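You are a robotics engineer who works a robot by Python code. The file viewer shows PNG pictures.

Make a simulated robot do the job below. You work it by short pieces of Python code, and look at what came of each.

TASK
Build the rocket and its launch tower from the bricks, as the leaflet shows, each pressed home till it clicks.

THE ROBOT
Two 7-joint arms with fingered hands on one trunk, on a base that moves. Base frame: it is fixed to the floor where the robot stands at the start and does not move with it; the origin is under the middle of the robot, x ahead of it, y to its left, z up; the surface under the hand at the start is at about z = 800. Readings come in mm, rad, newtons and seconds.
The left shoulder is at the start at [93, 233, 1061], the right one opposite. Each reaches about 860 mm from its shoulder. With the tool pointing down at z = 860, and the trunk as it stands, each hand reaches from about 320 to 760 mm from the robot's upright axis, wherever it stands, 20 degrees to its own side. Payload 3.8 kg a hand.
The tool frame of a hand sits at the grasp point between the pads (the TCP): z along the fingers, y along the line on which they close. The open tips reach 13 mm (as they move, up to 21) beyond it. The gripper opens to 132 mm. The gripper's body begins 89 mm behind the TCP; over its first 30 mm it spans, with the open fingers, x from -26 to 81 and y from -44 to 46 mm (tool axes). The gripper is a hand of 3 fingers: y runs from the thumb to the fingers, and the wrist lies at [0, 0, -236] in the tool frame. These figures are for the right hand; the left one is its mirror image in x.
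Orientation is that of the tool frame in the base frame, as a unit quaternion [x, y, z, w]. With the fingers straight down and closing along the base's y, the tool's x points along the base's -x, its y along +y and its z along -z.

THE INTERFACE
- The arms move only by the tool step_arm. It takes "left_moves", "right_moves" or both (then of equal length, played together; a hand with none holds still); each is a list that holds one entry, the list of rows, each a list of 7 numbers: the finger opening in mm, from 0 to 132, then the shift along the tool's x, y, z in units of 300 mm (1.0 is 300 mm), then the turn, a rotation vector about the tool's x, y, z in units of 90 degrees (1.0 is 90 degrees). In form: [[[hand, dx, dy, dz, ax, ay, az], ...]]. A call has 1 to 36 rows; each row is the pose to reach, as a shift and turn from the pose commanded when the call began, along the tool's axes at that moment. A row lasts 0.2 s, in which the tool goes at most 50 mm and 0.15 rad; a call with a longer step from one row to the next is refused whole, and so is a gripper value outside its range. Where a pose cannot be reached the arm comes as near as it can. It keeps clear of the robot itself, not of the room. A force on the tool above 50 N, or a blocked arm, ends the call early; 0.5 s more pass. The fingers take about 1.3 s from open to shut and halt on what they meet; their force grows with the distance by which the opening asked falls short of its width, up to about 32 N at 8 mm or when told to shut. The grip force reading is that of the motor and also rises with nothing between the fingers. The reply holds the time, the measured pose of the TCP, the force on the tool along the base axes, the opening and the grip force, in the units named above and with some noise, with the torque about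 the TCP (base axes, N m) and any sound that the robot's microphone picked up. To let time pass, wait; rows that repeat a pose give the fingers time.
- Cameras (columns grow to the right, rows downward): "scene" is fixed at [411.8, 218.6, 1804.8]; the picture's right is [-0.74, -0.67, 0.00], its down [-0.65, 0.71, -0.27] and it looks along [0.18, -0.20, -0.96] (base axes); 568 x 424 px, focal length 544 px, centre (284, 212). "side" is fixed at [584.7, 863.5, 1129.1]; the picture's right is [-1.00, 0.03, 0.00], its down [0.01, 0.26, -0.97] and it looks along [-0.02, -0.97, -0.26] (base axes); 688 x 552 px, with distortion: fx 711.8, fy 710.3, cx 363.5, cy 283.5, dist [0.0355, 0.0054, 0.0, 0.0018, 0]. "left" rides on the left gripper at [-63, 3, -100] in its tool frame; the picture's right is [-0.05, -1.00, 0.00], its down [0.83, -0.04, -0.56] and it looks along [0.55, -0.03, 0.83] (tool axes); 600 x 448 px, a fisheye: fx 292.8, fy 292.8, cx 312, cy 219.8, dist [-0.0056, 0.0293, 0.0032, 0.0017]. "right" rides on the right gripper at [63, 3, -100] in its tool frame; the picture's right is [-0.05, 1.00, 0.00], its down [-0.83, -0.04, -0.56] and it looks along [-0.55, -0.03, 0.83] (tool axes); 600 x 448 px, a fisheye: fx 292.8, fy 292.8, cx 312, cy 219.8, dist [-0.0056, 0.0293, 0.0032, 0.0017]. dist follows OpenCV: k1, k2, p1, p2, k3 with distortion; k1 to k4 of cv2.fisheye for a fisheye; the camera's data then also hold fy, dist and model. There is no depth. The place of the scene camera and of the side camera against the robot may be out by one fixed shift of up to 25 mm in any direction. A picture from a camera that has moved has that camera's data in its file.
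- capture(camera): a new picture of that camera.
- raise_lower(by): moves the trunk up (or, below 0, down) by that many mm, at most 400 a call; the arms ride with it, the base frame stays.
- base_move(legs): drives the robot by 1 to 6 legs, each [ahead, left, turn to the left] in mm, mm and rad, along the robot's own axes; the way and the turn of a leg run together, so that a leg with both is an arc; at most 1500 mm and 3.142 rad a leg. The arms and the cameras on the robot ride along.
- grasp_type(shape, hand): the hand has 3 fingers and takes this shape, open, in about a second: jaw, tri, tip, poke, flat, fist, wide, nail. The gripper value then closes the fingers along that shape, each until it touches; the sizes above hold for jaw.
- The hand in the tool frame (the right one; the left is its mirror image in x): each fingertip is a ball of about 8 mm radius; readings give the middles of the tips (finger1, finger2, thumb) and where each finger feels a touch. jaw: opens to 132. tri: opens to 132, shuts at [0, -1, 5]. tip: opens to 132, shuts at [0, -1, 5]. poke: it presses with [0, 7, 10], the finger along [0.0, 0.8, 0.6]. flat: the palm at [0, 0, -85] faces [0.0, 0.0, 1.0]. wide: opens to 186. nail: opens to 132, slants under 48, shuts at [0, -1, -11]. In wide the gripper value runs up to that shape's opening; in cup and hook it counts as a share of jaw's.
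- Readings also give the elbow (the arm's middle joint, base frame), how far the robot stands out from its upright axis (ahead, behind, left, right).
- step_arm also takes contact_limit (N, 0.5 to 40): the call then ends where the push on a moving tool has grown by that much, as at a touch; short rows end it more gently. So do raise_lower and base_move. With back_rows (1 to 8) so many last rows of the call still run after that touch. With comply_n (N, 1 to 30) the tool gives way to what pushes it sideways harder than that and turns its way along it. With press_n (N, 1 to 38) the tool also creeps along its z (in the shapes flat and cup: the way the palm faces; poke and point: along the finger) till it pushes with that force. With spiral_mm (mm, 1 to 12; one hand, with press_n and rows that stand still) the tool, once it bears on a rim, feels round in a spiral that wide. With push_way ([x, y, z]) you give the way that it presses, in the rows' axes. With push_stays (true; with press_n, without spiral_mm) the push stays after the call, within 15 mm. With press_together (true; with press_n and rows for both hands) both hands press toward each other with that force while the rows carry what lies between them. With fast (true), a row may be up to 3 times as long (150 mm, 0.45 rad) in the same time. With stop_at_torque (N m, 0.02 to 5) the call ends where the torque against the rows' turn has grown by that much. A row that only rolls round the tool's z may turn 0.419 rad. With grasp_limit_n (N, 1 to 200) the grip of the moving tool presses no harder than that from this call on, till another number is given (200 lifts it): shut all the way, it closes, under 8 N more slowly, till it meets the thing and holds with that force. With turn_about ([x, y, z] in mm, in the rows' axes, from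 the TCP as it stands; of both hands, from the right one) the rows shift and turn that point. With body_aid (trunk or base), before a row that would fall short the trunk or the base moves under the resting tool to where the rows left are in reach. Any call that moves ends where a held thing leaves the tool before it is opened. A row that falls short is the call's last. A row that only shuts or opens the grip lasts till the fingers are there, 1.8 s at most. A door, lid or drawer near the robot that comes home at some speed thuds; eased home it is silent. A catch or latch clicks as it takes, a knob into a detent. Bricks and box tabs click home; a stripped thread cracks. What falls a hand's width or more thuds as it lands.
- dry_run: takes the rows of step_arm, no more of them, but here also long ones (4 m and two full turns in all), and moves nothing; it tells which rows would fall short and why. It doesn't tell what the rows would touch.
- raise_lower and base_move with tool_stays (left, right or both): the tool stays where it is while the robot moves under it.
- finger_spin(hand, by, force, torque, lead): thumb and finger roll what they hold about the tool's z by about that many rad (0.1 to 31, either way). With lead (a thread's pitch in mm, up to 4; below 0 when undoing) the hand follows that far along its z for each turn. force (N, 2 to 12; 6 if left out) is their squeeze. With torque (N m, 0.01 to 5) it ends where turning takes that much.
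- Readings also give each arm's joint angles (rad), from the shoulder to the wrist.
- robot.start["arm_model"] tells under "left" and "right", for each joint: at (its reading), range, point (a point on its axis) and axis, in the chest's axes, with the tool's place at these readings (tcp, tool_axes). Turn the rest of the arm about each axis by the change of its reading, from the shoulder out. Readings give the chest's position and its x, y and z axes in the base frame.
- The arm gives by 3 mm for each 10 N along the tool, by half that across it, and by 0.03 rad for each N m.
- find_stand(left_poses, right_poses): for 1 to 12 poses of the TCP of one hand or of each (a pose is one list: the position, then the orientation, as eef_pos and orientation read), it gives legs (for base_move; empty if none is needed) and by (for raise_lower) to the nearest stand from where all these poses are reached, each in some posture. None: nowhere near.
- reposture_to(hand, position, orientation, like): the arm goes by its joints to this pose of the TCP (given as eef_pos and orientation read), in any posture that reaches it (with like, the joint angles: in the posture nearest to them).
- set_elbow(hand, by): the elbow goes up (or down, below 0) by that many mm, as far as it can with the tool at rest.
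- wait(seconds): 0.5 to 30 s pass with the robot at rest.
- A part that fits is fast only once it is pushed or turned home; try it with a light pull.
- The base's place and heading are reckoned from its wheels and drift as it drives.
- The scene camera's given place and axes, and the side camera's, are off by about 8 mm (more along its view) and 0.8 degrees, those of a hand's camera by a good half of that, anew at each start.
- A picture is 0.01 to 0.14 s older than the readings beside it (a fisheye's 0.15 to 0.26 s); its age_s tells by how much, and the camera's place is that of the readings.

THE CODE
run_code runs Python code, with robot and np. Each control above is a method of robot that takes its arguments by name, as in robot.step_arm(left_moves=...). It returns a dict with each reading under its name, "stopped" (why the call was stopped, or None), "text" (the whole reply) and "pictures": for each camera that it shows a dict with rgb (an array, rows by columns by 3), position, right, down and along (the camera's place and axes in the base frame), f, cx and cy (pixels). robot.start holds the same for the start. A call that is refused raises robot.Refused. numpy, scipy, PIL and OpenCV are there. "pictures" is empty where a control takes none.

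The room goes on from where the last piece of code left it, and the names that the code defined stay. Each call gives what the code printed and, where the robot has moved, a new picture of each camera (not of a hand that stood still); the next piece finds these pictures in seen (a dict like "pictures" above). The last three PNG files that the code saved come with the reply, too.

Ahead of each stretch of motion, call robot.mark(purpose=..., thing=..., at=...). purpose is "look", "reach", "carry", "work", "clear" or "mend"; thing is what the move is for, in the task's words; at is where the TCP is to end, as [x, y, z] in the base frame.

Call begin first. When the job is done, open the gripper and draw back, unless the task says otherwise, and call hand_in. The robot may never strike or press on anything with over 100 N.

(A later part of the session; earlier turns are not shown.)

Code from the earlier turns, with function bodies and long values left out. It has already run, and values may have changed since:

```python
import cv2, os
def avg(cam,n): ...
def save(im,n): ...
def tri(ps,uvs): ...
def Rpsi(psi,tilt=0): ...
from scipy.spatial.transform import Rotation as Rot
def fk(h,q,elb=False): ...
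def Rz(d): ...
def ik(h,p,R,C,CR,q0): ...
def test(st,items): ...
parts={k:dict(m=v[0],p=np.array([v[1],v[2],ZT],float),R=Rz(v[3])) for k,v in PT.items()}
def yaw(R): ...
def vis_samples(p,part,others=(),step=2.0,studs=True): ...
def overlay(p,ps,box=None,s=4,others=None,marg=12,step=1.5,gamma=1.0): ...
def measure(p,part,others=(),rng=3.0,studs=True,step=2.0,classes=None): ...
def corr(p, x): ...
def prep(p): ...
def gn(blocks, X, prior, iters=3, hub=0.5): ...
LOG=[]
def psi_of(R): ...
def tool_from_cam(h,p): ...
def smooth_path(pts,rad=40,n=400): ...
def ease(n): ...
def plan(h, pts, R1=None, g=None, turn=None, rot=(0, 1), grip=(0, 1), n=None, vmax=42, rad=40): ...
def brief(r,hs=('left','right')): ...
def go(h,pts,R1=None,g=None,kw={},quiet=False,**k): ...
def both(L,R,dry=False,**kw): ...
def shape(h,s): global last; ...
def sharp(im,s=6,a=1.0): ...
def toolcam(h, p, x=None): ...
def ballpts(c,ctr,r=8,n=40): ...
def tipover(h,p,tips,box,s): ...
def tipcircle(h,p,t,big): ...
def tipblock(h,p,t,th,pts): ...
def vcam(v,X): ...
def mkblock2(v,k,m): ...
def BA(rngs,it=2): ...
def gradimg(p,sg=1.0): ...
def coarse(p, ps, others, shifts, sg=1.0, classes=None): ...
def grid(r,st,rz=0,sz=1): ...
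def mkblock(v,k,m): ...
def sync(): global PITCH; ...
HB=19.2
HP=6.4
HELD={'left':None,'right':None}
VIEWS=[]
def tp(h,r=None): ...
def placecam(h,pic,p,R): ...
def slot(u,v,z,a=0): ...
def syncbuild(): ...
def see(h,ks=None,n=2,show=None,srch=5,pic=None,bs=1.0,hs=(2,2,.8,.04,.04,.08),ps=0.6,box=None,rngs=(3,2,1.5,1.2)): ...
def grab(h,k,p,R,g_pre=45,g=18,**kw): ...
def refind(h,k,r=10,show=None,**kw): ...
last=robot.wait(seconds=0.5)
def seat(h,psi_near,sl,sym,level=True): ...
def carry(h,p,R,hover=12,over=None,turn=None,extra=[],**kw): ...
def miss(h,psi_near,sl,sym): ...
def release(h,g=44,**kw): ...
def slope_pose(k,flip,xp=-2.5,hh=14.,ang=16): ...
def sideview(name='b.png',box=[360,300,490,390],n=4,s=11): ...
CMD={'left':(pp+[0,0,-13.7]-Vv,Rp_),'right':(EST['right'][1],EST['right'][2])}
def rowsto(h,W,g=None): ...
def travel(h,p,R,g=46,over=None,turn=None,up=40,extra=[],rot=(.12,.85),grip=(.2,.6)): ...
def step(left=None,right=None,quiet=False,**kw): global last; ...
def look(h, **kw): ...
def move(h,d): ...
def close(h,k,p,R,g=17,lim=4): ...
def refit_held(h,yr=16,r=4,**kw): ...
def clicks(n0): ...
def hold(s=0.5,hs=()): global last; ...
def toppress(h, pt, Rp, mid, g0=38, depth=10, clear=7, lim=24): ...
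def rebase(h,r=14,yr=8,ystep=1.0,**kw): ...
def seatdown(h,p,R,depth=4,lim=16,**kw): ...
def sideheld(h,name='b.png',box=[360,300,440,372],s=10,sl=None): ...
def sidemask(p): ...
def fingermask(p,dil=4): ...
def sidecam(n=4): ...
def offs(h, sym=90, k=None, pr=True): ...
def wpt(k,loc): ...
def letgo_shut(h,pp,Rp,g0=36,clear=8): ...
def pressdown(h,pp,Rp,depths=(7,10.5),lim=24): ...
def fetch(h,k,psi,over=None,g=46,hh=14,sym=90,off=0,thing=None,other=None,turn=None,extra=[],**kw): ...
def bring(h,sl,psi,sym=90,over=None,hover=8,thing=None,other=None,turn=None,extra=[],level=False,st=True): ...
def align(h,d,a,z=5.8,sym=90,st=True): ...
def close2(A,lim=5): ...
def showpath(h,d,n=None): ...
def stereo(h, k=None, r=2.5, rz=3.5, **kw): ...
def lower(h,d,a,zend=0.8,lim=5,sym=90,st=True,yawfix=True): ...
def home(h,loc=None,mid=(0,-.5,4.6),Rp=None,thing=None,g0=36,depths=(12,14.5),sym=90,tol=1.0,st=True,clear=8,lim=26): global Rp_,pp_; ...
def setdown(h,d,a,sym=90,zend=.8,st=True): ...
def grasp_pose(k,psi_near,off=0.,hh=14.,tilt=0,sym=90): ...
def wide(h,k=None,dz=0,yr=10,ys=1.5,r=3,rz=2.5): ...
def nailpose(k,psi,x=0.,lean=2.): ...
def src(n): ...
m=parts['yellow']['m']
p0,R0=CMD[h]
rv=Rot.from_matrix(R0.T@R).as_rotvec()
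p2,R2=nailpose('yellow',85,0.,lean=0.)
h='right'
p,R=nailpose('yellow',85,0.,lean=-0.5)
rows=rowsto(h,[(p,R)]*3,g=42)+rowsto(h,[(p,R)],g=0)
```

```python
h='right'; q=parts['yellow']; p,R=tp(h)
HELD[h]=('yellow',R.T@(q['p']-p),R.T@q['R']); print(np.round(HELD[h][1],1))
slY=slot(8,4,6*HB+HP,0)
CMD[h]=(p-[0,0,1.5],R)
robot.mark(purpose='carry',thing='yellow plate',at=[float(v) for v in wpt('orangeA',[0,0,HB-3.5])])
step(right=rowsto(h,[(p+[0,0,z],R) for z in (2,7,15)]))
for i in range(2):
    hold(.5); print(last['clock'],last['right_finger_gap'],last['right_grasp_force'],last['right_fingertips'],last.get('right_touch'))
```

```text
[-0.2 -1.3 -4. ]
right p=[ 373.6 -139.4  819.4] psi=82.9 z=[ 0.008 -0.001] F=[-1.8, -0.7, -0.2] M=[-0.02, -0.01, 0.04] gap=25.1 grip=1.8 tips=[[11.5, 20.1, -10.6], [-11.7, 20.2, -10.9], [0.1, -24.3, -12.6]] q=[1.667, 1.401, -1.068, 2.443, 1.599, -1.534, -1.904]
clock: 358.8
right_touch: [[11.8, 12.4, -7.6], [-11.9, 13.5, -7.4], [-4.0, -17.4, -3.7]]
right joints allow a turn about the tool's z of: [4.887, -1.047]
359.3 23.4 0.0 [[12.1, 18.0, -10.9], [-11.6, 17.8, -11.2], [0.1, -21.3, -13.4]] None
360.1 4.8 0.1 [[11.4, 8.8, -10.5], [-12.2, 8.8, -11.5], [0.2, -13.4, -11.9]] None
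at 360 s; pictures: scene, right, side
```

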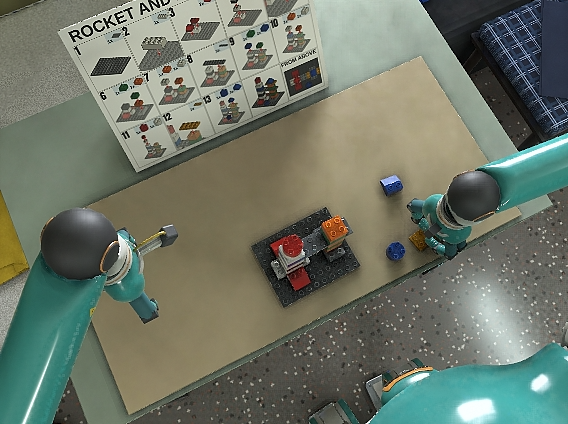

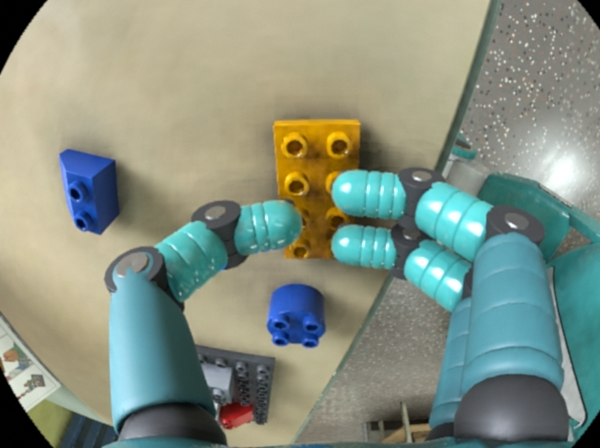

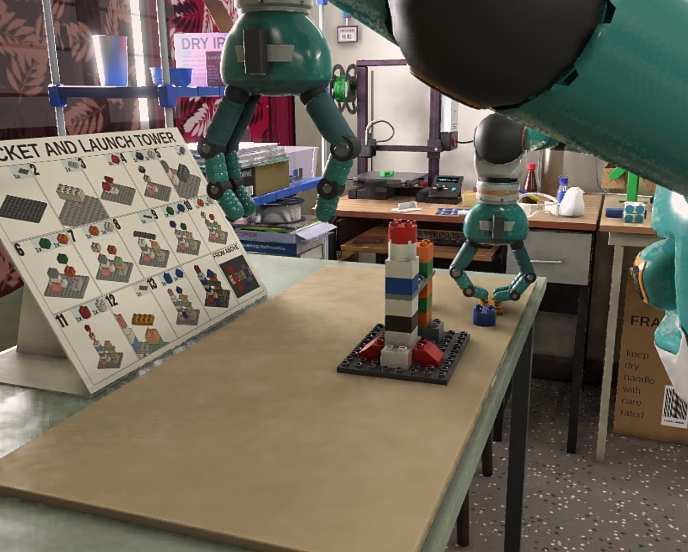

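```python
HELD['right']=None
q=parts['yellow']; q['p']=np.array([373.,-140,810.5])
cam=see('right',ks=['blueround','blueslope'],show=None)
v=VIEWS[-1]; best=[]; p0=q['p'].copy()
for a in np.arange(-106,-84,1.):
    q['R']=Rz(a); s_,sc=coarse(v['cam'],[q],[],grid(12,.4)); best.append((round(sc,2),a,np.round(s_,1)))
sc,a,s_=max(best,key=lambda t:t[0]); q['R']=Rz(a); q['p']=p0+s_
see('right',pic=v['pic'],show='a.png')
print(sc,q['p'],yaw(q['R']),parts['blueround']['p'],yaw(parts['blueround']['R']))
for i,l in enumerate(LOG):
    h='right'
    if l.get(h+'_shape')=='jaw' and l.get(h+'_touch') and 20<l[h+'_finger_gap']<40:
        T=np.array(l[h+'_fingertips']); 
        print(i,l['clock'],round(l[h+'_eef_pos'][2],1),'gap',l[h+'_finger_gap'],'F',l[h+'_grasp_force'],'tips',T[:,1:].ravel(),'touch',l[h+'_touch'])
```

```text
ean [ 0.0073 -0.0011] vs reading [-0.1 -0.4  1.1] res 0.29
  base [ 512.6    45.69 -108.99] moved [ 0.2   0.25 -0.05]
2.34 [ 373.05314325 -139.85556172  810.5       ] -98.67938543969495 [395.85185002 -71.2635928  810.5       ] -14.50066726630669
7 20.6 851.0 gap 20.6 F 5.2 tips [ 18.2   5.3  18.6   4.8 -19.9   3.3] touch [[13.0, 15.2, 4.5], [-11.8, 14.9, 4.7], [0.0, -16.7, 3.4]]
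8 24.0 848.9 gap 20.6 F 5.0 tips [ 18.2   5.3  18.6   4.8 -19.9   3.3] touch [[12.2, 14.3, 4.9], [-11.8, 15.2, 4.6], [0.2, -17.4, 4.3]]
9 26.5 836.9 gap 21.5 F 5.2 tips [ 19.4   4.9  18.7   4.9 -21.1   4.4] touch [[10.9, 14.6, 4.3], [-11.8, 14.4, 5.8], [0.1, -15.8, 3.9]]
36 86.8 830.3 gap 22.9 F 4.4 tips [ 20.4   5.1  19.8   4.7 -20.    4.5] touch [[11.5, 16.9, 4.6], [-12.8, 16.5, 4.5], [-0.3, -15.4, 4.0]]
37 88.8 867.8 gap 22.4 F 5.1 tips [ 19.5   4.5  19.7   4.5 -19.1   3.7] touch [[10.9, 16.3, 5.3], [-11.9, 15.8, 5.0], [-0.4, -16.4, 3.8]]
38 89.3 868.1 gap 22.4 F 5.2 tips [ 19.5   4.5  19.7   4.5 -19.1   3.7] touch [[10.4, 15.8, 5.1], [-12.4, 15.5, 4.6], [0.7, -16.3, 3.9]]
39 91.1 855.7 gap 23.0 F 5.4 tips [ 19.5   4.5  19.7   4.5 -19.1   3.7] touch [[10.9, 16.4, 4.8], [-12.0, 16.0, 5.2], [-0.1, -16.2, 4.5]]
40 91.6 855.4 gap 23.0 F 5.3 tips [ 19.5   4.5  19.7   4.5 -19.1   3.7] touch [[11.3, 17.1, 5.2], [-11.6, 15.6, 5.3], [0.1, -16.7, 4.6]]
41 92.4 854.1 gap 23.0 F 8.0 tips [ 17.3   4.8  18.8   3.8 -19.1   3.7] touch [[10.9, 15.6, 5.5], [-12.6, 16.8, 3.6], [0.3, -15.5, 3.0]]
42 93.0 854.1 gap 23.0 F 7.8 tips [ 17.3   4.8  18.8   3.8 -19.1   3.7] touch [[10.6, 14.9, 4.6], [-12.4, 16.2, 3.7], [-0.2, -15.9, 4.0]]
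43 93.8 855.3 gap 22.9 F 5.3 tips [ 18.8   4.9  18.7   5.1 -19.9   3.8] touch [[10.4, 15.3, 4.8], [-11.5, 15.9, 5.1], [-0.1, -16.3, 4.1]]
44 94.3 855.3 gap 22.2 F 5.0 tips [ 18.8   4.9  18.7   5.1 -19.9   3.8] touch [[11.1, 15.3, 4.5], [-12.2, 16.1, 5.2], [0.3, -16.4, 3.0]]
45 94.9 859.3 gap 21.5 F 5.1 tips [ 18.8   4.9  18.7   5.1 -19.9   3.8] touch [[11.0, 16.0, 4.6], [-12.3, 16.2, 5.0], [0.6, -16.6, 3.4]]
46 95.4 859.5 gap 21.5 F 4.6 tips [ 18.8   4.9  18.7   5.1 -19.9   3.8] touch [[11.8, 15.8, 4.7], [-12.1, 16.1, 5.7], [0.2, -15.4, 4.1]]
47 97.9 854.5 gap 21.5 F 4.8 tips [ 18.8   4.9  18.7   5.1 -19.9   3.8] touch [[11.2, 15.5, 5.7], [-12.1, 16.2, 5.0], [-0.1, -15.5, 3.6]]
48 98.4 854.5 gap 21.5 F 5.1 tips [ 18.8   4.9  18.7   5.1 -19.9   3.8] touch [[11.0, 16.1, 4.0], [-12.1, 16.0, 4.9], [0.2, -15.6, 3.9]]
54 109.3 826.1 gap 27.4 F 5.4 tips [ 21.1   5.5  21.4   4.9 -20.6   4. ] touch [[11.9, 16.1, 4.9], [-10.3, 15.7, 4.7], [0.0, -15.9, 4.1]]
55 112.2 878.3 gap 27.2 F 5.3 tips [ 20.9   4.   21.4   4.9 -22.    3.8] touch [[11.7, 14.7, 4.1], [-12.1, 15.4, 4.6], [0.2, -16.0, 3.9]]
56 112.8 878.2 gap 27.2 F 4.9 tips [ 20.9   4.   21.4   4.9 -22.    3.8] touch [[11.4, 15.1, 4.0], [-12.4, 15.4, 4.8], [0.0, -16.2, 3.8]]
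57 114.4 873.9 gap 27.3 F 5.0 tips [ 20.9   4.   21.4   4.9 -22.    3.8] touch [[12.3, 15.4, 3.6], [-12.0, 15.0, 5.1], [-0.6, -16.0, 3.7]]
58 114.9 873.9 gap 27.3 F 5.3 tips [ 20.9   4.   21.4   4.9 -22.    3.8] touch [[11.8, 13.9, 4.1], [-11.6, 15.2, 4.8], [0.0, -15.7, 3.9]]
76 148.0 829.1 gap 29.0 F 5.1 tips [ 22.4   5.4  21.5   5.  -23.3   3.8] touch [[12.1, 16.0, 4.6], [-11.6, 16.4, 4.5], [0.0, -15.9, 4.3]]
77 151.0 861.9 gap 28.4 F 5.3 tips [ 22.4   5.4  21.5   5.  -23.3   3.8] touch [[12.7, 15.6, 5.0], [-11.5, 15.4, 4.7], [-0.1, -16.1, 4.2]]
78 151.6 862.7 gap 28.4 F 5.2 tips [ 22.4   5.4  21.5   5.  -23.3   3.8] touch [[12.5, 16.1, 5.0], [-12.0, 16.0, 4.4], [0.5, -16.8, 4.6]]
79 152.4 860.2 gap 28.4 F 4.2 tips [ 22.4   5.4  21.5   5.  -23.3   3.8] touch [[12.3, 15.6, 5.0], [-11.5, 16.5, 5.0], [0.2, -16.1, 3.8]]
80 152.9 860.4 gap 28.4 F 4.8 tips [ 22.4   5.4  21.5   5.  -23.3   3.8] touch [[12.4, 16.2, 5.4], [-11.9, 16.2, 5.1], [0.1, -15.7, 4.0]]
81 153.6 859.5 gap 28.4 F 5.2 tips [ 22.4   5.4  21.5   5.  -23.3   3.8] touch [[12.7, 16.4, 4.8], [-12.2, 15.9, 5.9], [0.0, -15.8, 3.3]]
82 154.1 859.5 gap 28.4 F 5.2 tips [ 22.4   5.4  21.5   5.  -23.3   3.8] touch [[12.1, 15.4, 6.0], [-12.3, 15.9, 5.5], [0.0, -15.6, 4.5]]
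83 155.6 855.7 gap 28.4 F 4.2 tips [ 22.4   5.4  21.5   5.  -23.3   3.8] touch [[11.8, 15.8, 4.6], [-10.8, 16.0, 5.3], [-0.6, -15.4, 4.1]]
84 156.1 855.6 gap 28.4 F 5.0 tips [ 22.4   5.4  21.5   5.  -23.3   3.8] touch [[11.3, 16.5, 5.1], [-11.3, 16.1, 5.2], [-0.1, -16.2, 4.4]]
95 184.7 826.7 gap 28.3 F 4.8 tips [ 21.8   4.9  21.8   5.7 -22.3   3.3] touch [[11.5, 15.8, 5.1], [-10.1, 15.9, 4.5], [0.7, -15.5, 3.4]]
96 186.5 826.8 gap 27.4 F 4.9 tips [ 21.8   4.9  21.8   5.7 -22.3   3.3] touch [[11.8, 15.2, 4.9], [-12.4, 14.8, 4.6], [-0.2, -16.3, 3.7]]
97 187.1 826.7 gap 27.4 F 4.8 tips [ 21.8   4.9  21.8   5.7 -22.3   3.3] touch [[11.8, 15.5, 5.5], [-11.0, 15.2, 5.1], [0.4, -16.2, 4.1]]
98 188.9 826.7 gap 27.5 F 4.9 tips [ 21.8   4.9  21.8   5.7 -22.3   3.3] touch [[12.5, 15.4, 4.6], [-11.3, 15.3, 4.2], [-0.2, -15.4, 4.2]]
99 189.4 826.6 gap 28.2 F 4.8 tips [ 21.8   4.9  21.8   5.7 -22.3   3.3] touch [[11.3, 15.9, 5.0], [-11.6, 16.3, 4.6], [-0.2, -15.8, 4.0]]
100 193.3 826.7 gap 28.2 F 5.0 tips [ 21.8   4.9  21.8   5.7 -22.3   3.3] touch [[12.2, 16.0, 4.7], [-10.5, 16.2, 4.3], [-0.2, -15.8, 3.7]]
101 195.3 825.8 gap 28.2 F 5.1 tips [ 21.8   4.9  21.8   5.7 -22.3   3.3] touch [[11.9, 15.8, 5.3], [-11.1, 16.1, 5.2], [0.1, -16.5, 4.0]]
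102 199.2 896.1 gap 28.2 F 4.6 tips [ 21.8   4.9  21.8   5.7 -22.3   3.3] touch [[11.8, 15.7, 4.5], [-12.0, 15.2, 5.3], [-0.1, -15.7, 3.9]]
103 199.8 896.2 gap 28.2 F 5.5 tips [ 21.8   4.9  21.8   5.7 -22.3   3.3] touch [[12.3, 15.7, 5.2], [-11.3, 16.1, 5.1], [0.0, -16.4, 3.9]]
104 201.3 893.6 gap 28.5 F 4.7 tips [ 21.8   4.9  21.8   5.7 -22.3   3.3] touch [[12.3, 16.2, 4.5], [-10.7, 15.9, 4.9], [-0.1, -16.3, 4.3]]
105 201.8 893.6 gap 28.5 F 5.0 tips [ 21.8   4.9  21.8   5.7 -22.3   3.3] touch [[11.7, 16.3, 5.1], [-10.7, 15.6, 5.7], [0.1, -15.9, 4.4]]
126 242.5 828.3 gap 28.5 F 5.0 tips [ 20.8   4.7  22.    4.3 -23.3   4. ] touch [[12.1, 16.1, 4.8], [-11.9, 16.2, 4.4], [-0.2, -16.0, 3.6]]
127 245.5 828.3 gap 27.8 F 5.0 tips [ 20.8   4.7  22.    4.3 -23.3   4. ] touch [[12.5, 15.2, 4.7], [-11.9, 15.1, 4.7], [0.5, -15.5, 4.2]]
128 246.1 828.3 gap 27.8 F 4.7 tips [ 20.8   4.7  22.    4.3 -23.3   4. ] touch [[12.1, 15.4, 4.9], [-11.6, 16.4, 5.5], [-0.6, -15.6, 3.8]]
129 246.8 828.3 gap 27.8 F 5.0 tips [ 20.8   4.7  22.    4.3 -23.3   4. ] touch [[12.1, 16.5, 5.1], [-11.4, 16.1, 5.0], [0.3, -16.4, 4.3]]
130 247.3 828.3 gap 27.8 F 4.9 tips [ 20.8   4.7  22.    4.3 -23.3   4. ] touch [[12.5, 15.5, 5.1], [-12.0, 16.1, 4.8], [0.0, -16.2, 4.9]]
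131 248.8 828.4 gap 27.8 F 5.0 tips [ 20.8   4.7  22.    4.3 -23.3   4. ] touch [[12.0, 16.8, 5.0], [-11.9, 16.8, 5.1], [-0.2, -15.7, 4.0]]
132 249.3 828.3 gap 27.8 F 5.1 tips [ 20.8   4.7  22.    4.3 -23.3   4. ] touch [[12.2, 17.5, 4.6], [-12.1, 16.4, 4.7], [0.0, -15.5, 3.8]]
133 253.0 828.3 gap 27.8 F 4.8 tips [ 20.8   4.7  22.    4.3 -23.3   4. ] touch [[12.1, 16.6, 4.5], [-12.2, 16.0, 5.4], [0.5, -16.5, 4.1]]
134 255.0 828.5 gap 27.8 F 5.4 tips [ 20.8   4.7  22.    4.3 -23.3   4. ] touch [[12.1, 16.1, 5.5], [-11.8, 16.4, 4.8], [0.0, -16.2, 4.3]]
135 257.9 828.4 gap 27.8 F 4.9 tips [ 20.8   4.7  22.    4.3 -23.3   4. ] touch [[11.5, 16.4, 4.9], [-12.2, 15.9, 5.2], [-0.4, -16.7, 4.0]]
136 258.4 828.3 gap 27.8 F 4.8 tips [ 20.8   4.7  22.    4.3 -23.3   4. ] touch [[12.9, 15.8, 5.3], [-11.7, 16.0, 5.3], [-0.6, -16.2, 4.0]]
137 260.9 927.0 gap 27.8 F 4.7 tips [ 20.8   4.7  22.    4.3 -23.3   4. ] touch [[12.3, 15.5, 5.3], [-12.0, 15.9, 4.8], [0.4, -16.0, 4.3]]
138 261.5 927.4 gap 27.8 F 5.1 tips [ 20.8   4.7  22.    4.3 -23.3   4. ] touch [[11.7, 16.0, 4.3], [-12.0, 15.5, 4.9], [-0.6, -16.3, 4.2]]
139 263.3 920.1 gap 27.8 F 5.2 tips [ 20.8   4.7  22.    4.3 -23.3   4. ] touch [[11.3, 16.4, 4.4], [-12.0, 16.0, 5.3], [-0.1, -15.9, 3.7]]
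140 263.8 920.0 gap 27.8 F 5.5 tips [ 20.8   4.7  22.    4.3 -23.3   4. ] touch [[11.6, 16.2, 4.9], [-12.7, 16.6, 5.3], [-0.6, -16.1, 3.7]]
at 360 s; pictures: a.png
```

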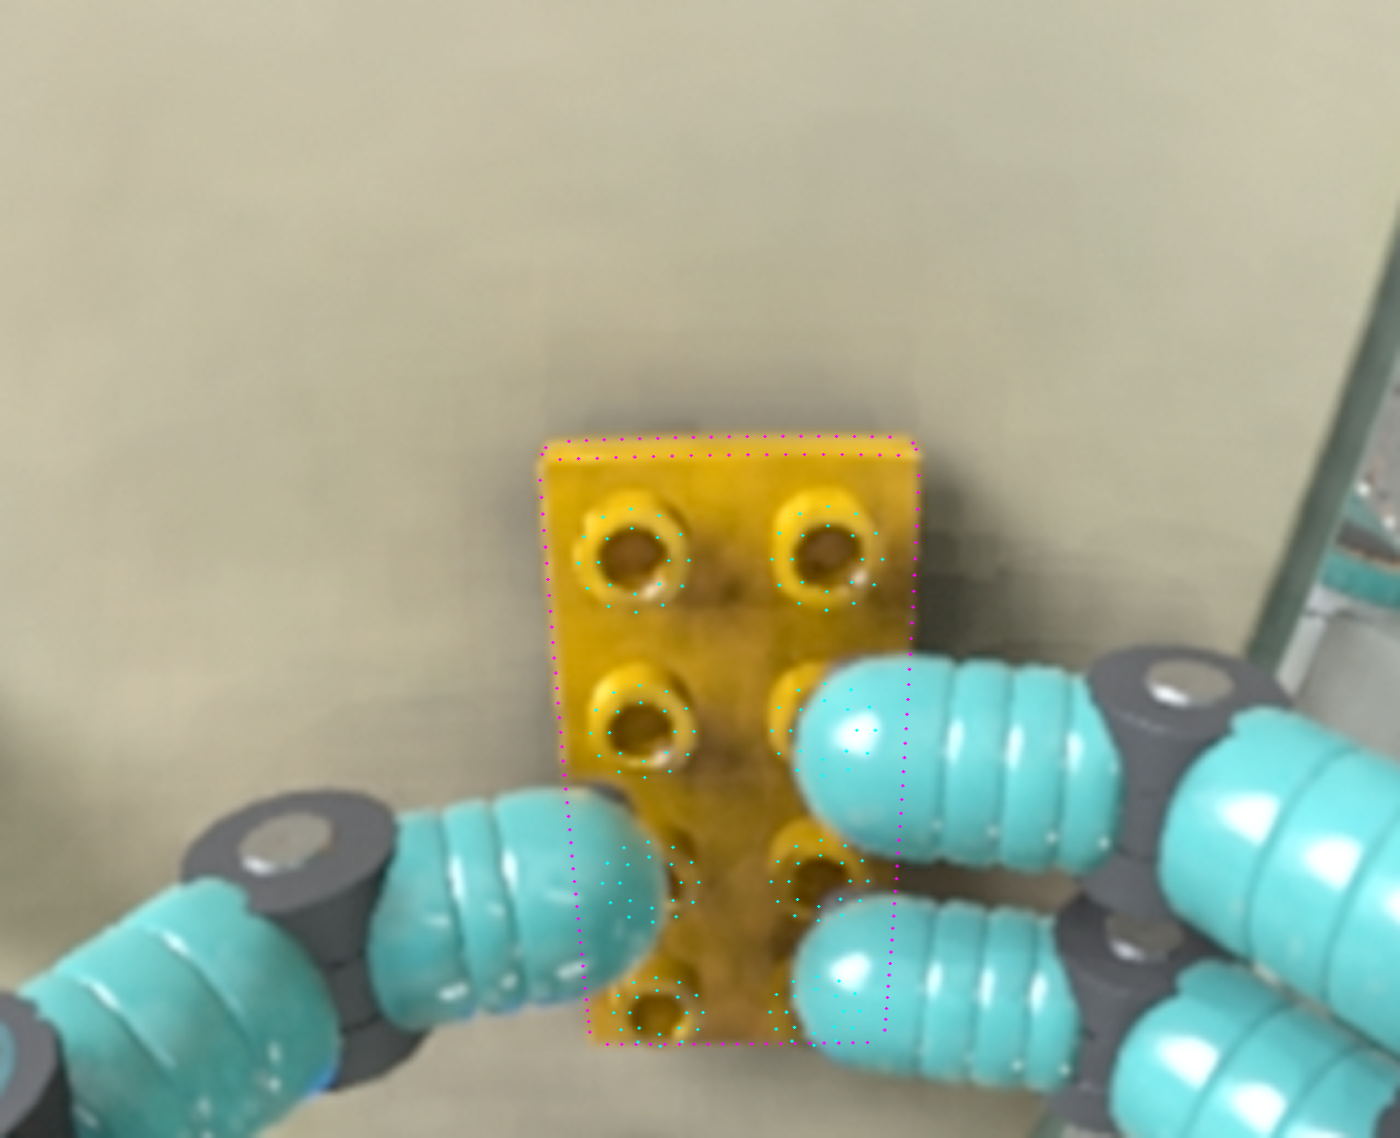

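```python
h='right'; q=parts['yellow']; CMD[h]=tp(h)
p,R=nailpose('yellow',85,0.,lean=-0.5)
p0,R0=CMD[h]; print(np.round(p0,1),np.round(p,1))
robot.mark(purpose='mend',thing='yellow plate',at=[float(v) for v in p])
rv=Rot.from_matrix(R0.T@R).as_rotvec(); rows=[]
for f,z,g in ((.4,0,24),(.8,0,41),(1,.35,42),(1,1,42)):
    pp=np.r_[p0[:2]+f*(p[:2]-p0[:2]),p0[2]+z*(p[2]-1-p0[2])]
    rows+=rowsto(h,[(pp,R0@Rot.from_rotvec(f*rv).as_matrix())],g=g)
step(right=rows)
step(right=[[42.,0,0,0,0,0,0]]*3+[[0.,0,0,0,0,0,0]],press_n=3,grasp_limit_n=5)
hold(.5); print(last['right_finger_gap'],last['right_grasp_force'],last['right_fingertips'],last.get('right_touch'),last['right_mean force'])
see(h,show='a.png')
```

```text
[ 372.7 -139.4  821.1] [ 371.7 -139.6  810.5]
right p=[ 372.2 -139.5  808.3] psi=81.6 z=[ 0.012 -0.008] F=[-0.1, 0.1, -0.7] M=[-0.03, 0.02, -0.04] gap=39.2 grip=0.2 tips=[[12.1, 29.2, -10.9], [-11.5, 28.4, -11.1], [-0.2, -30.0, -11.8]] q=[1.642, 1.393, -1.086, 2.449, 1.552, -1.524, -1.873]
clock: 361.4
right joints allow a turn about the tool's z of: [4.887, -1.047]
right p=[ 371.9 -140.8  805.6] psi=81.6 z=[ 0.014 -0.007] F=[0.0, 0.1, 1.5] M=[0.0, 0.02, 0.04] gap=28.7 grip=5.3 tips=[[12.0, 21.1, -11.8], [-11.9, 20.8, -10.5], [-0.2, -22.4, -13.1]] q=[1.635, 1.393, -1.089, 2.45, 1.543, -1.52, -1.873]
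clock: 363.3
left_mean force: [-0.09, -0.02, -0.09]
right_mean force: [-0.35, -0.07, 1.4]
right_touch: [[11.2, 14.2, -9.3], [-11.8, 17.0, -9.4], [0.0, -17.5, -8.6]]
right joints allow a turn about the tool's z of: [4.887, -1.047]
27.3 4.6 [[12.0, 21.1, -11.8], [-11.9, 20.8, -10.5], [0.4, -22.4, -11.6]] [[11.6, 15.3, -6.8], [-11.7, 15.2, -9.1], [-0.2, -16.7, -8.8]] [0.21, -0.79, 1.8]
see right: tool [ 372.  -140.2  807.1] psi 81.62 lean [ 0.0141 -0.0066] vs reading [0.2 0.6 0.4] res 0.34
at 364 s; pictures: scene, right, side, a.png
```

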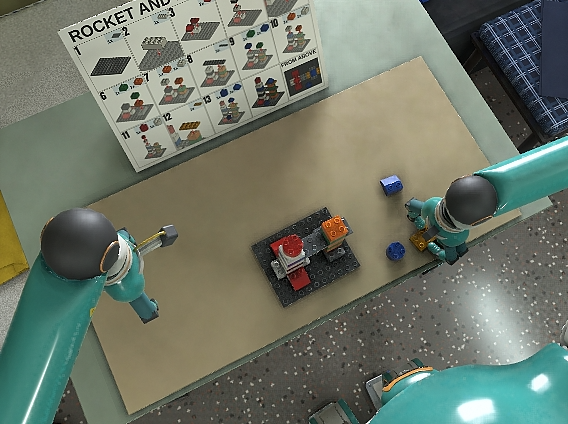

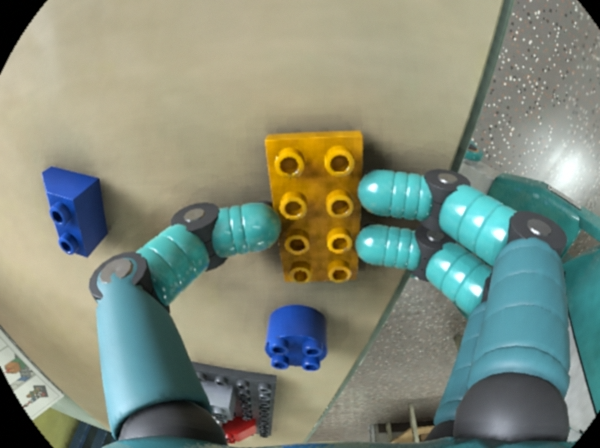

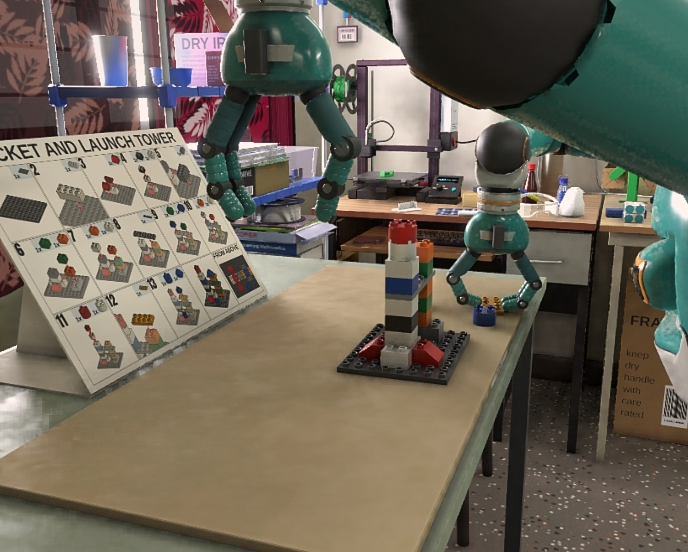

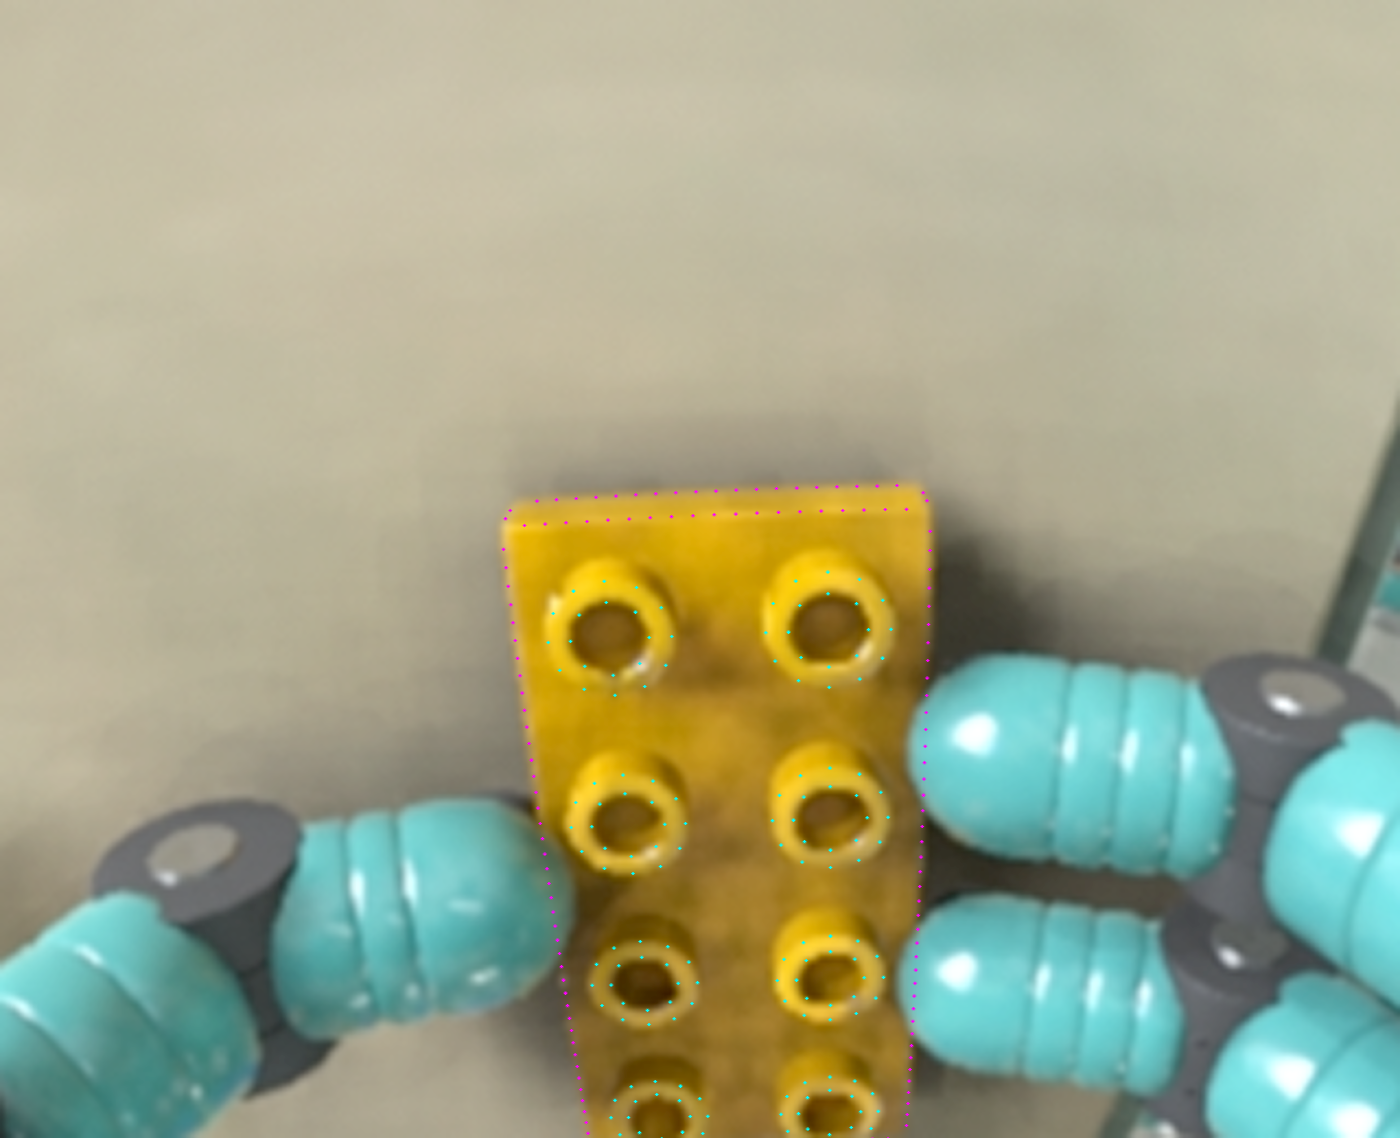

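```python
h='right'; q=parts['yellow']; p,R=tp(h)
HELD[h]=('yellow',R.T@(q['p']-p),R.T@q['R']); print(np.round(HELD[h][1],1))
CMD[h]=(p-[0,0,1.5],R)
D=np.r_[(parts['blueround']['p']-q['p'])[:2],0]; print(D)
robot.mark(purpose='mend',thing='yellow plate',at=[float(v) for v in p+D+[0,0,25]])
W=[(p+s*D+[0,0,z],R) for s,z in ((0,6),(.03,20),(.22,32),(.58,36),(.9,32),(1,25.5))]
step(right=rowsto(h,W))
hold(.5); print(last['clock'],last['right_finger_gap'],last['right_grasp_force'],last['right_fingertips'],last.get('right_touch'),last['right_mean force'])
```

```text
[-0.5 -0.5 -3.4]
[23.72721846 68.3571798   0.        ]
right p=[395.7 -71.2 832.5] psi=81.7 z=[ 0.013 -0.009] F=[-0.2, -0.3, 0.8] M=[-0.02, 0.0, 0.01] gap=25.7 grip=5.3 tips=[[11.9, 20.0, -11.6], [-12.2, 20.1, -12.0], [-0.4, -23.5, -10.2]] q=[1.782, 1.119, -1.089, 2.384, 1.6, -1.639, -1.656]
clock: 365.4
right_touch: [[10.7, 13.7, -7.8], [-12.7, 13.8, -8.8], [-1.5, -17.2, -5.1]]
right joints allow a turn about the tool's z of: [4.538, -1.222]
365.9 25.7 4.8 [[11.9, 20.0, -11.6], [-12.2, 20.1, -12.0], [-0.4, -23.5, -10.2]] [[10.8, 14.1, -8.5], [-11.2, 13.9, -8.6], [-0.5, -16.9, -4.8]] [0.22, 0.12, -0.35]
at 366 s; pictures: scene, right, side
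```

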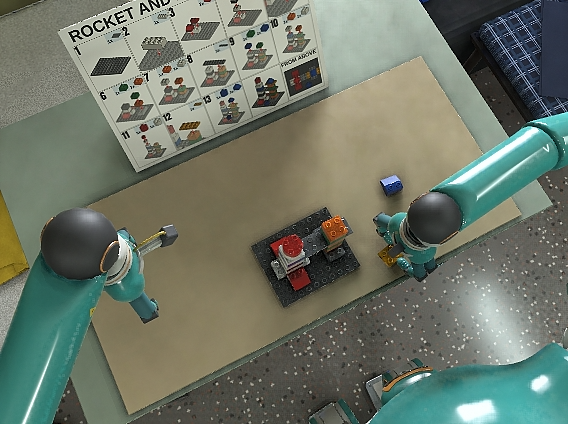

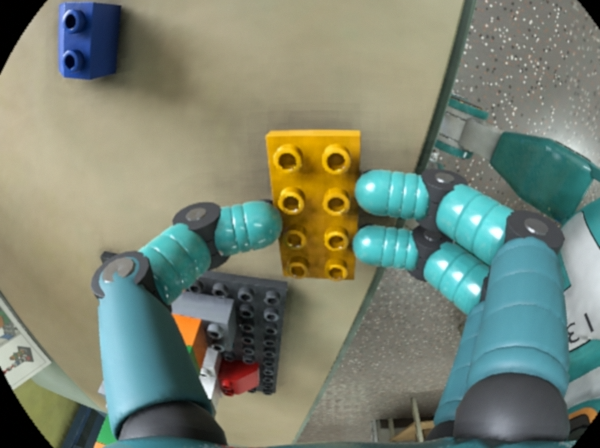

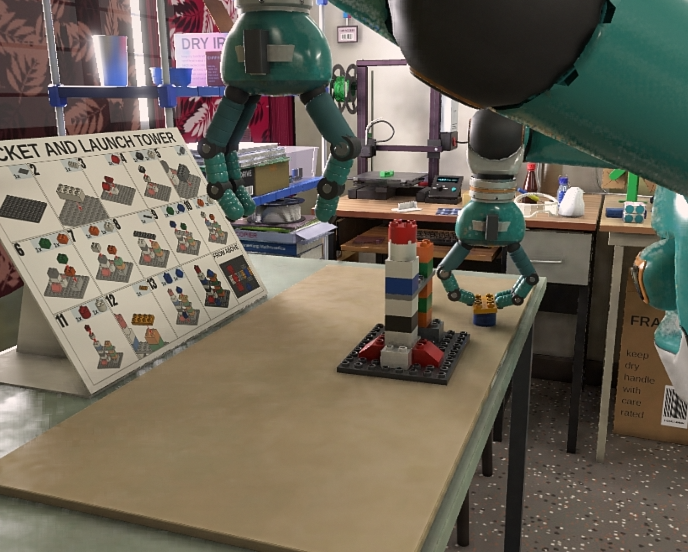

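```python
h='right'
see(h,show='a.png')
q=parts['yellow']; print(np.round(q['p'],1),yaw(q['R']),np.round(np.degrees(q['R'][:2,2]),1),'round top',parts['blueround']['p']+[0,0,23.4])
sp=prep(avg('side',6)); box=[455,280,515,335]; x0,y0,x1,y1=box
b=cv2.resize(sp['rgb'][y0:y1,x0:x1],None,fx=16,fy=16,interpolation=cv2.INTER_CUBIC); save((255*(b/255.)**.7).astype(np.uint8),'b.png')
```

```text
see right: tool [396.5 -70.8 833.1] psi 81.65 lean [ 0.0143 -0.0078] vs reading [0.5 0.3 0.2] res 0.31
  base [ 512.83   45.17 -108.9 ] moved [ 0.24 -0.52  0.1 ]
  held yellow at [-0.25 -0.66 -1.69] change [0.1  0.58 1.63] [-5.22 -0.82  0.5 ] sd [0.25 0.22 0.31] [0.74 0.43 0.22] up-in-world [ 0.088 -0.027]
[397.1 -70.6 834.8] -98.63855830452098 [ 5.  -1.5] round top [396.1700895  -71.45125753 833.9       ]
at 366 s; pictures: a.png, b.png
```

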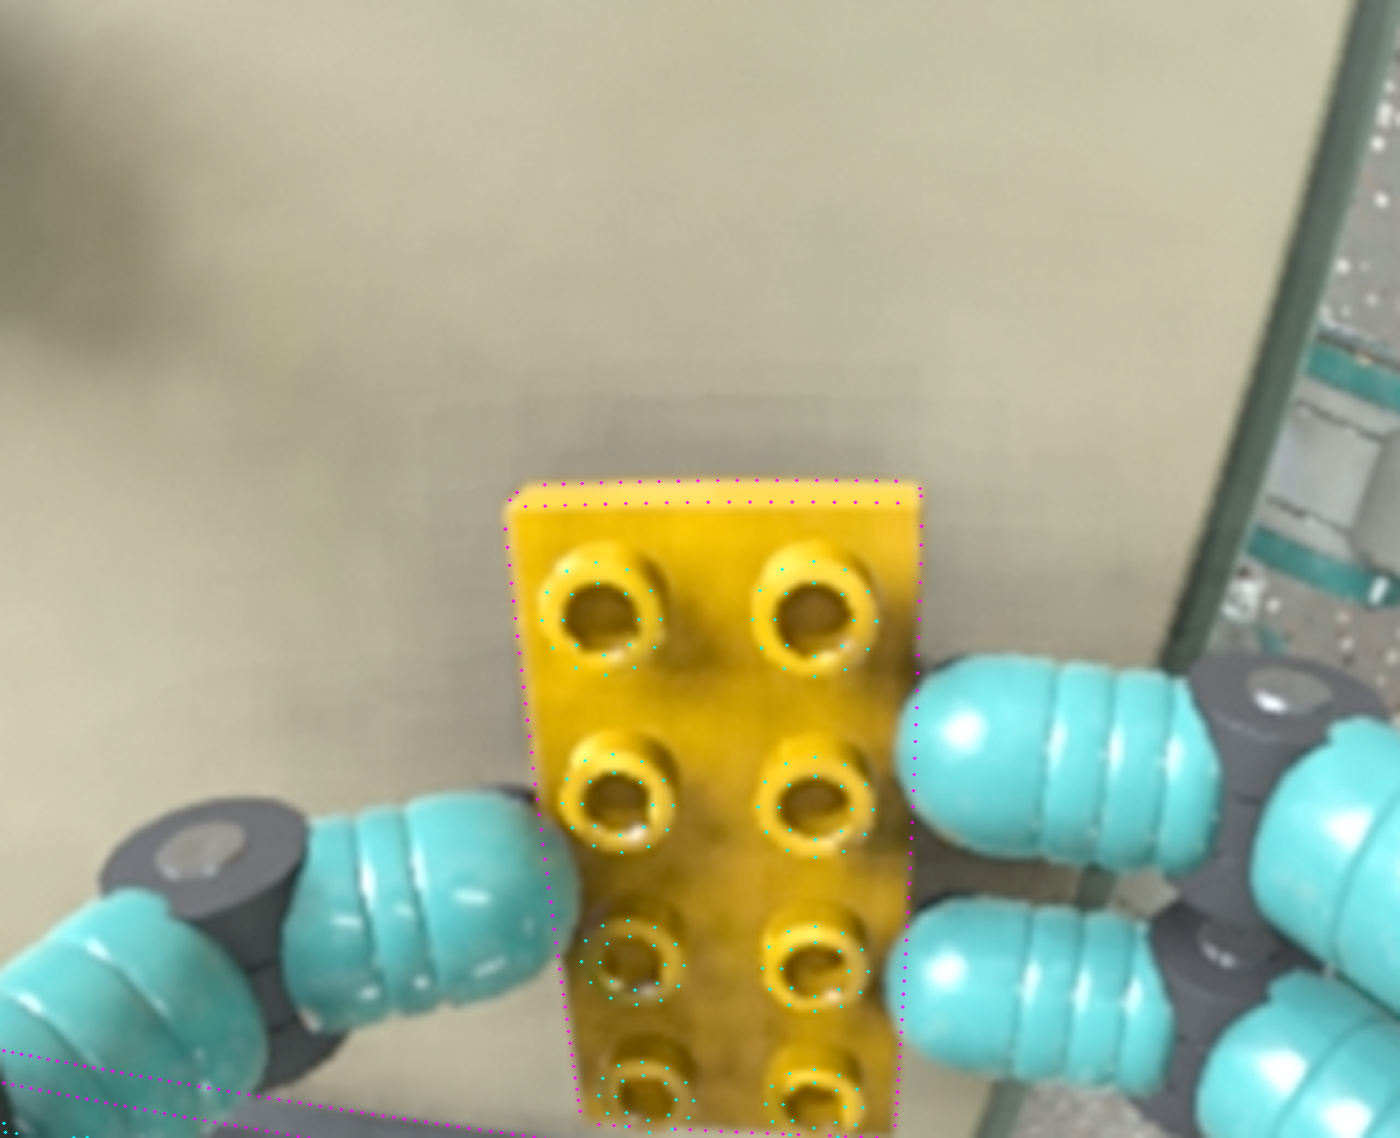

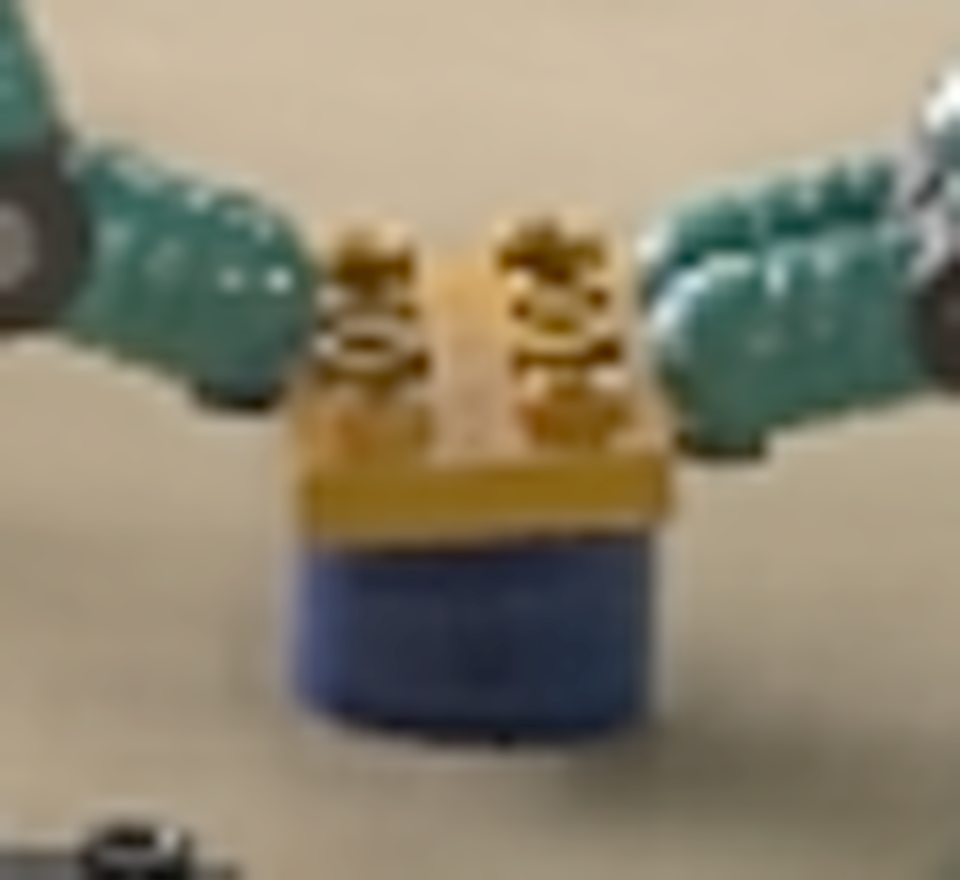

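```python
h='right'; q=parts['yellow']; pc,Rc=tp(h); CMD[h]=(pc,Rc)
q['p']=np.r_[q['p'][:2]-[.3,0],833.8]; q['R']=Rz(yaw(q['R'])); HELD[h]=None
def wallpose(k,psi,hh=3.8,lean=1.):
    q=parts[k]; a=yaw(q['R']); R=Rpsi(a+180*round((psi-a)/180))
    Rl=R@Rot.from_rotvec([-np.radians(lean),0,0]).as_matrix()
    return q['p']+[0,0,hh]-Rl@[0,-1.2,-11.7],Rl
p,R=wallpose('yellow',85); print(np.round(p,1))
robot.mark(purpose='mend',thing='yellow plate',at=[float(v) for v in p])
rows=rowsto(h,[(pc-[0,0,1.3],Rc)],g=0)+rowsto(h,[(pc-[0,0,1.5],Rc)],g=39)+rowsto(h,[(p+[0,0,2.5],R),(p,R)],g=39)
step(right=rows); hold(.5)
see(h,show='a.png')
print(np.round(q['p'],1),yaw(q['R']),np.round(np.degrees(q['R'][:2,2]),1), last['right_fingertips'],last.get('right_touch'))
sp=prep(avg('side',6)); box=[455,280,515,335]; x0,y0,x1,y1=box
b=cv2.resize(sp['rgb'][y0:y1,x0:x1],None,fx=16,fy=16,interpolation=cv2.INTER_CUBIC); save((255*(b/255.)**.7).astype(np.uint8),'b.png')
```

```text
[395.4 -70.4 825.9]
right p=[395.2 -70.9 825.9] psi=81.2 z=[-0.021  0.006] F=[-0.8, 0.5, 0.1] M=[0.01, 0.01, -0.02] gap=36.2 grip=0.0 tips=[[12.1, 27.6, -10.5], [-12.1, 26.9, -10.4], [0.0, -28.6, -10.5]] q=[1.765, 1.115, -1.096, 2.356, 1.611, -1.63, -1.677]
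clock: 367.9
right joints allow a turn about the tool's z of: [4.712, -1.222]
see right: tool [395.9 -71.  825.7] psi 81.21 lean [-0.0205  0.0055] vs reading [ 1.6 -0.6  0.1] res 0.35
  base [ 512.66   45.02 -108.91] moved [-0.18 -0.15 -0.01]
[396.8 -70.5 810.5] -99.1055944300051 [ 0. -0.] [[12.1, 27.6, -10.5], [-12.1, 26.9, -10.4], [0.0, -28.6, -10.5]] None
at 368 s; pictures: scene, right, side, a.png, b.png
```

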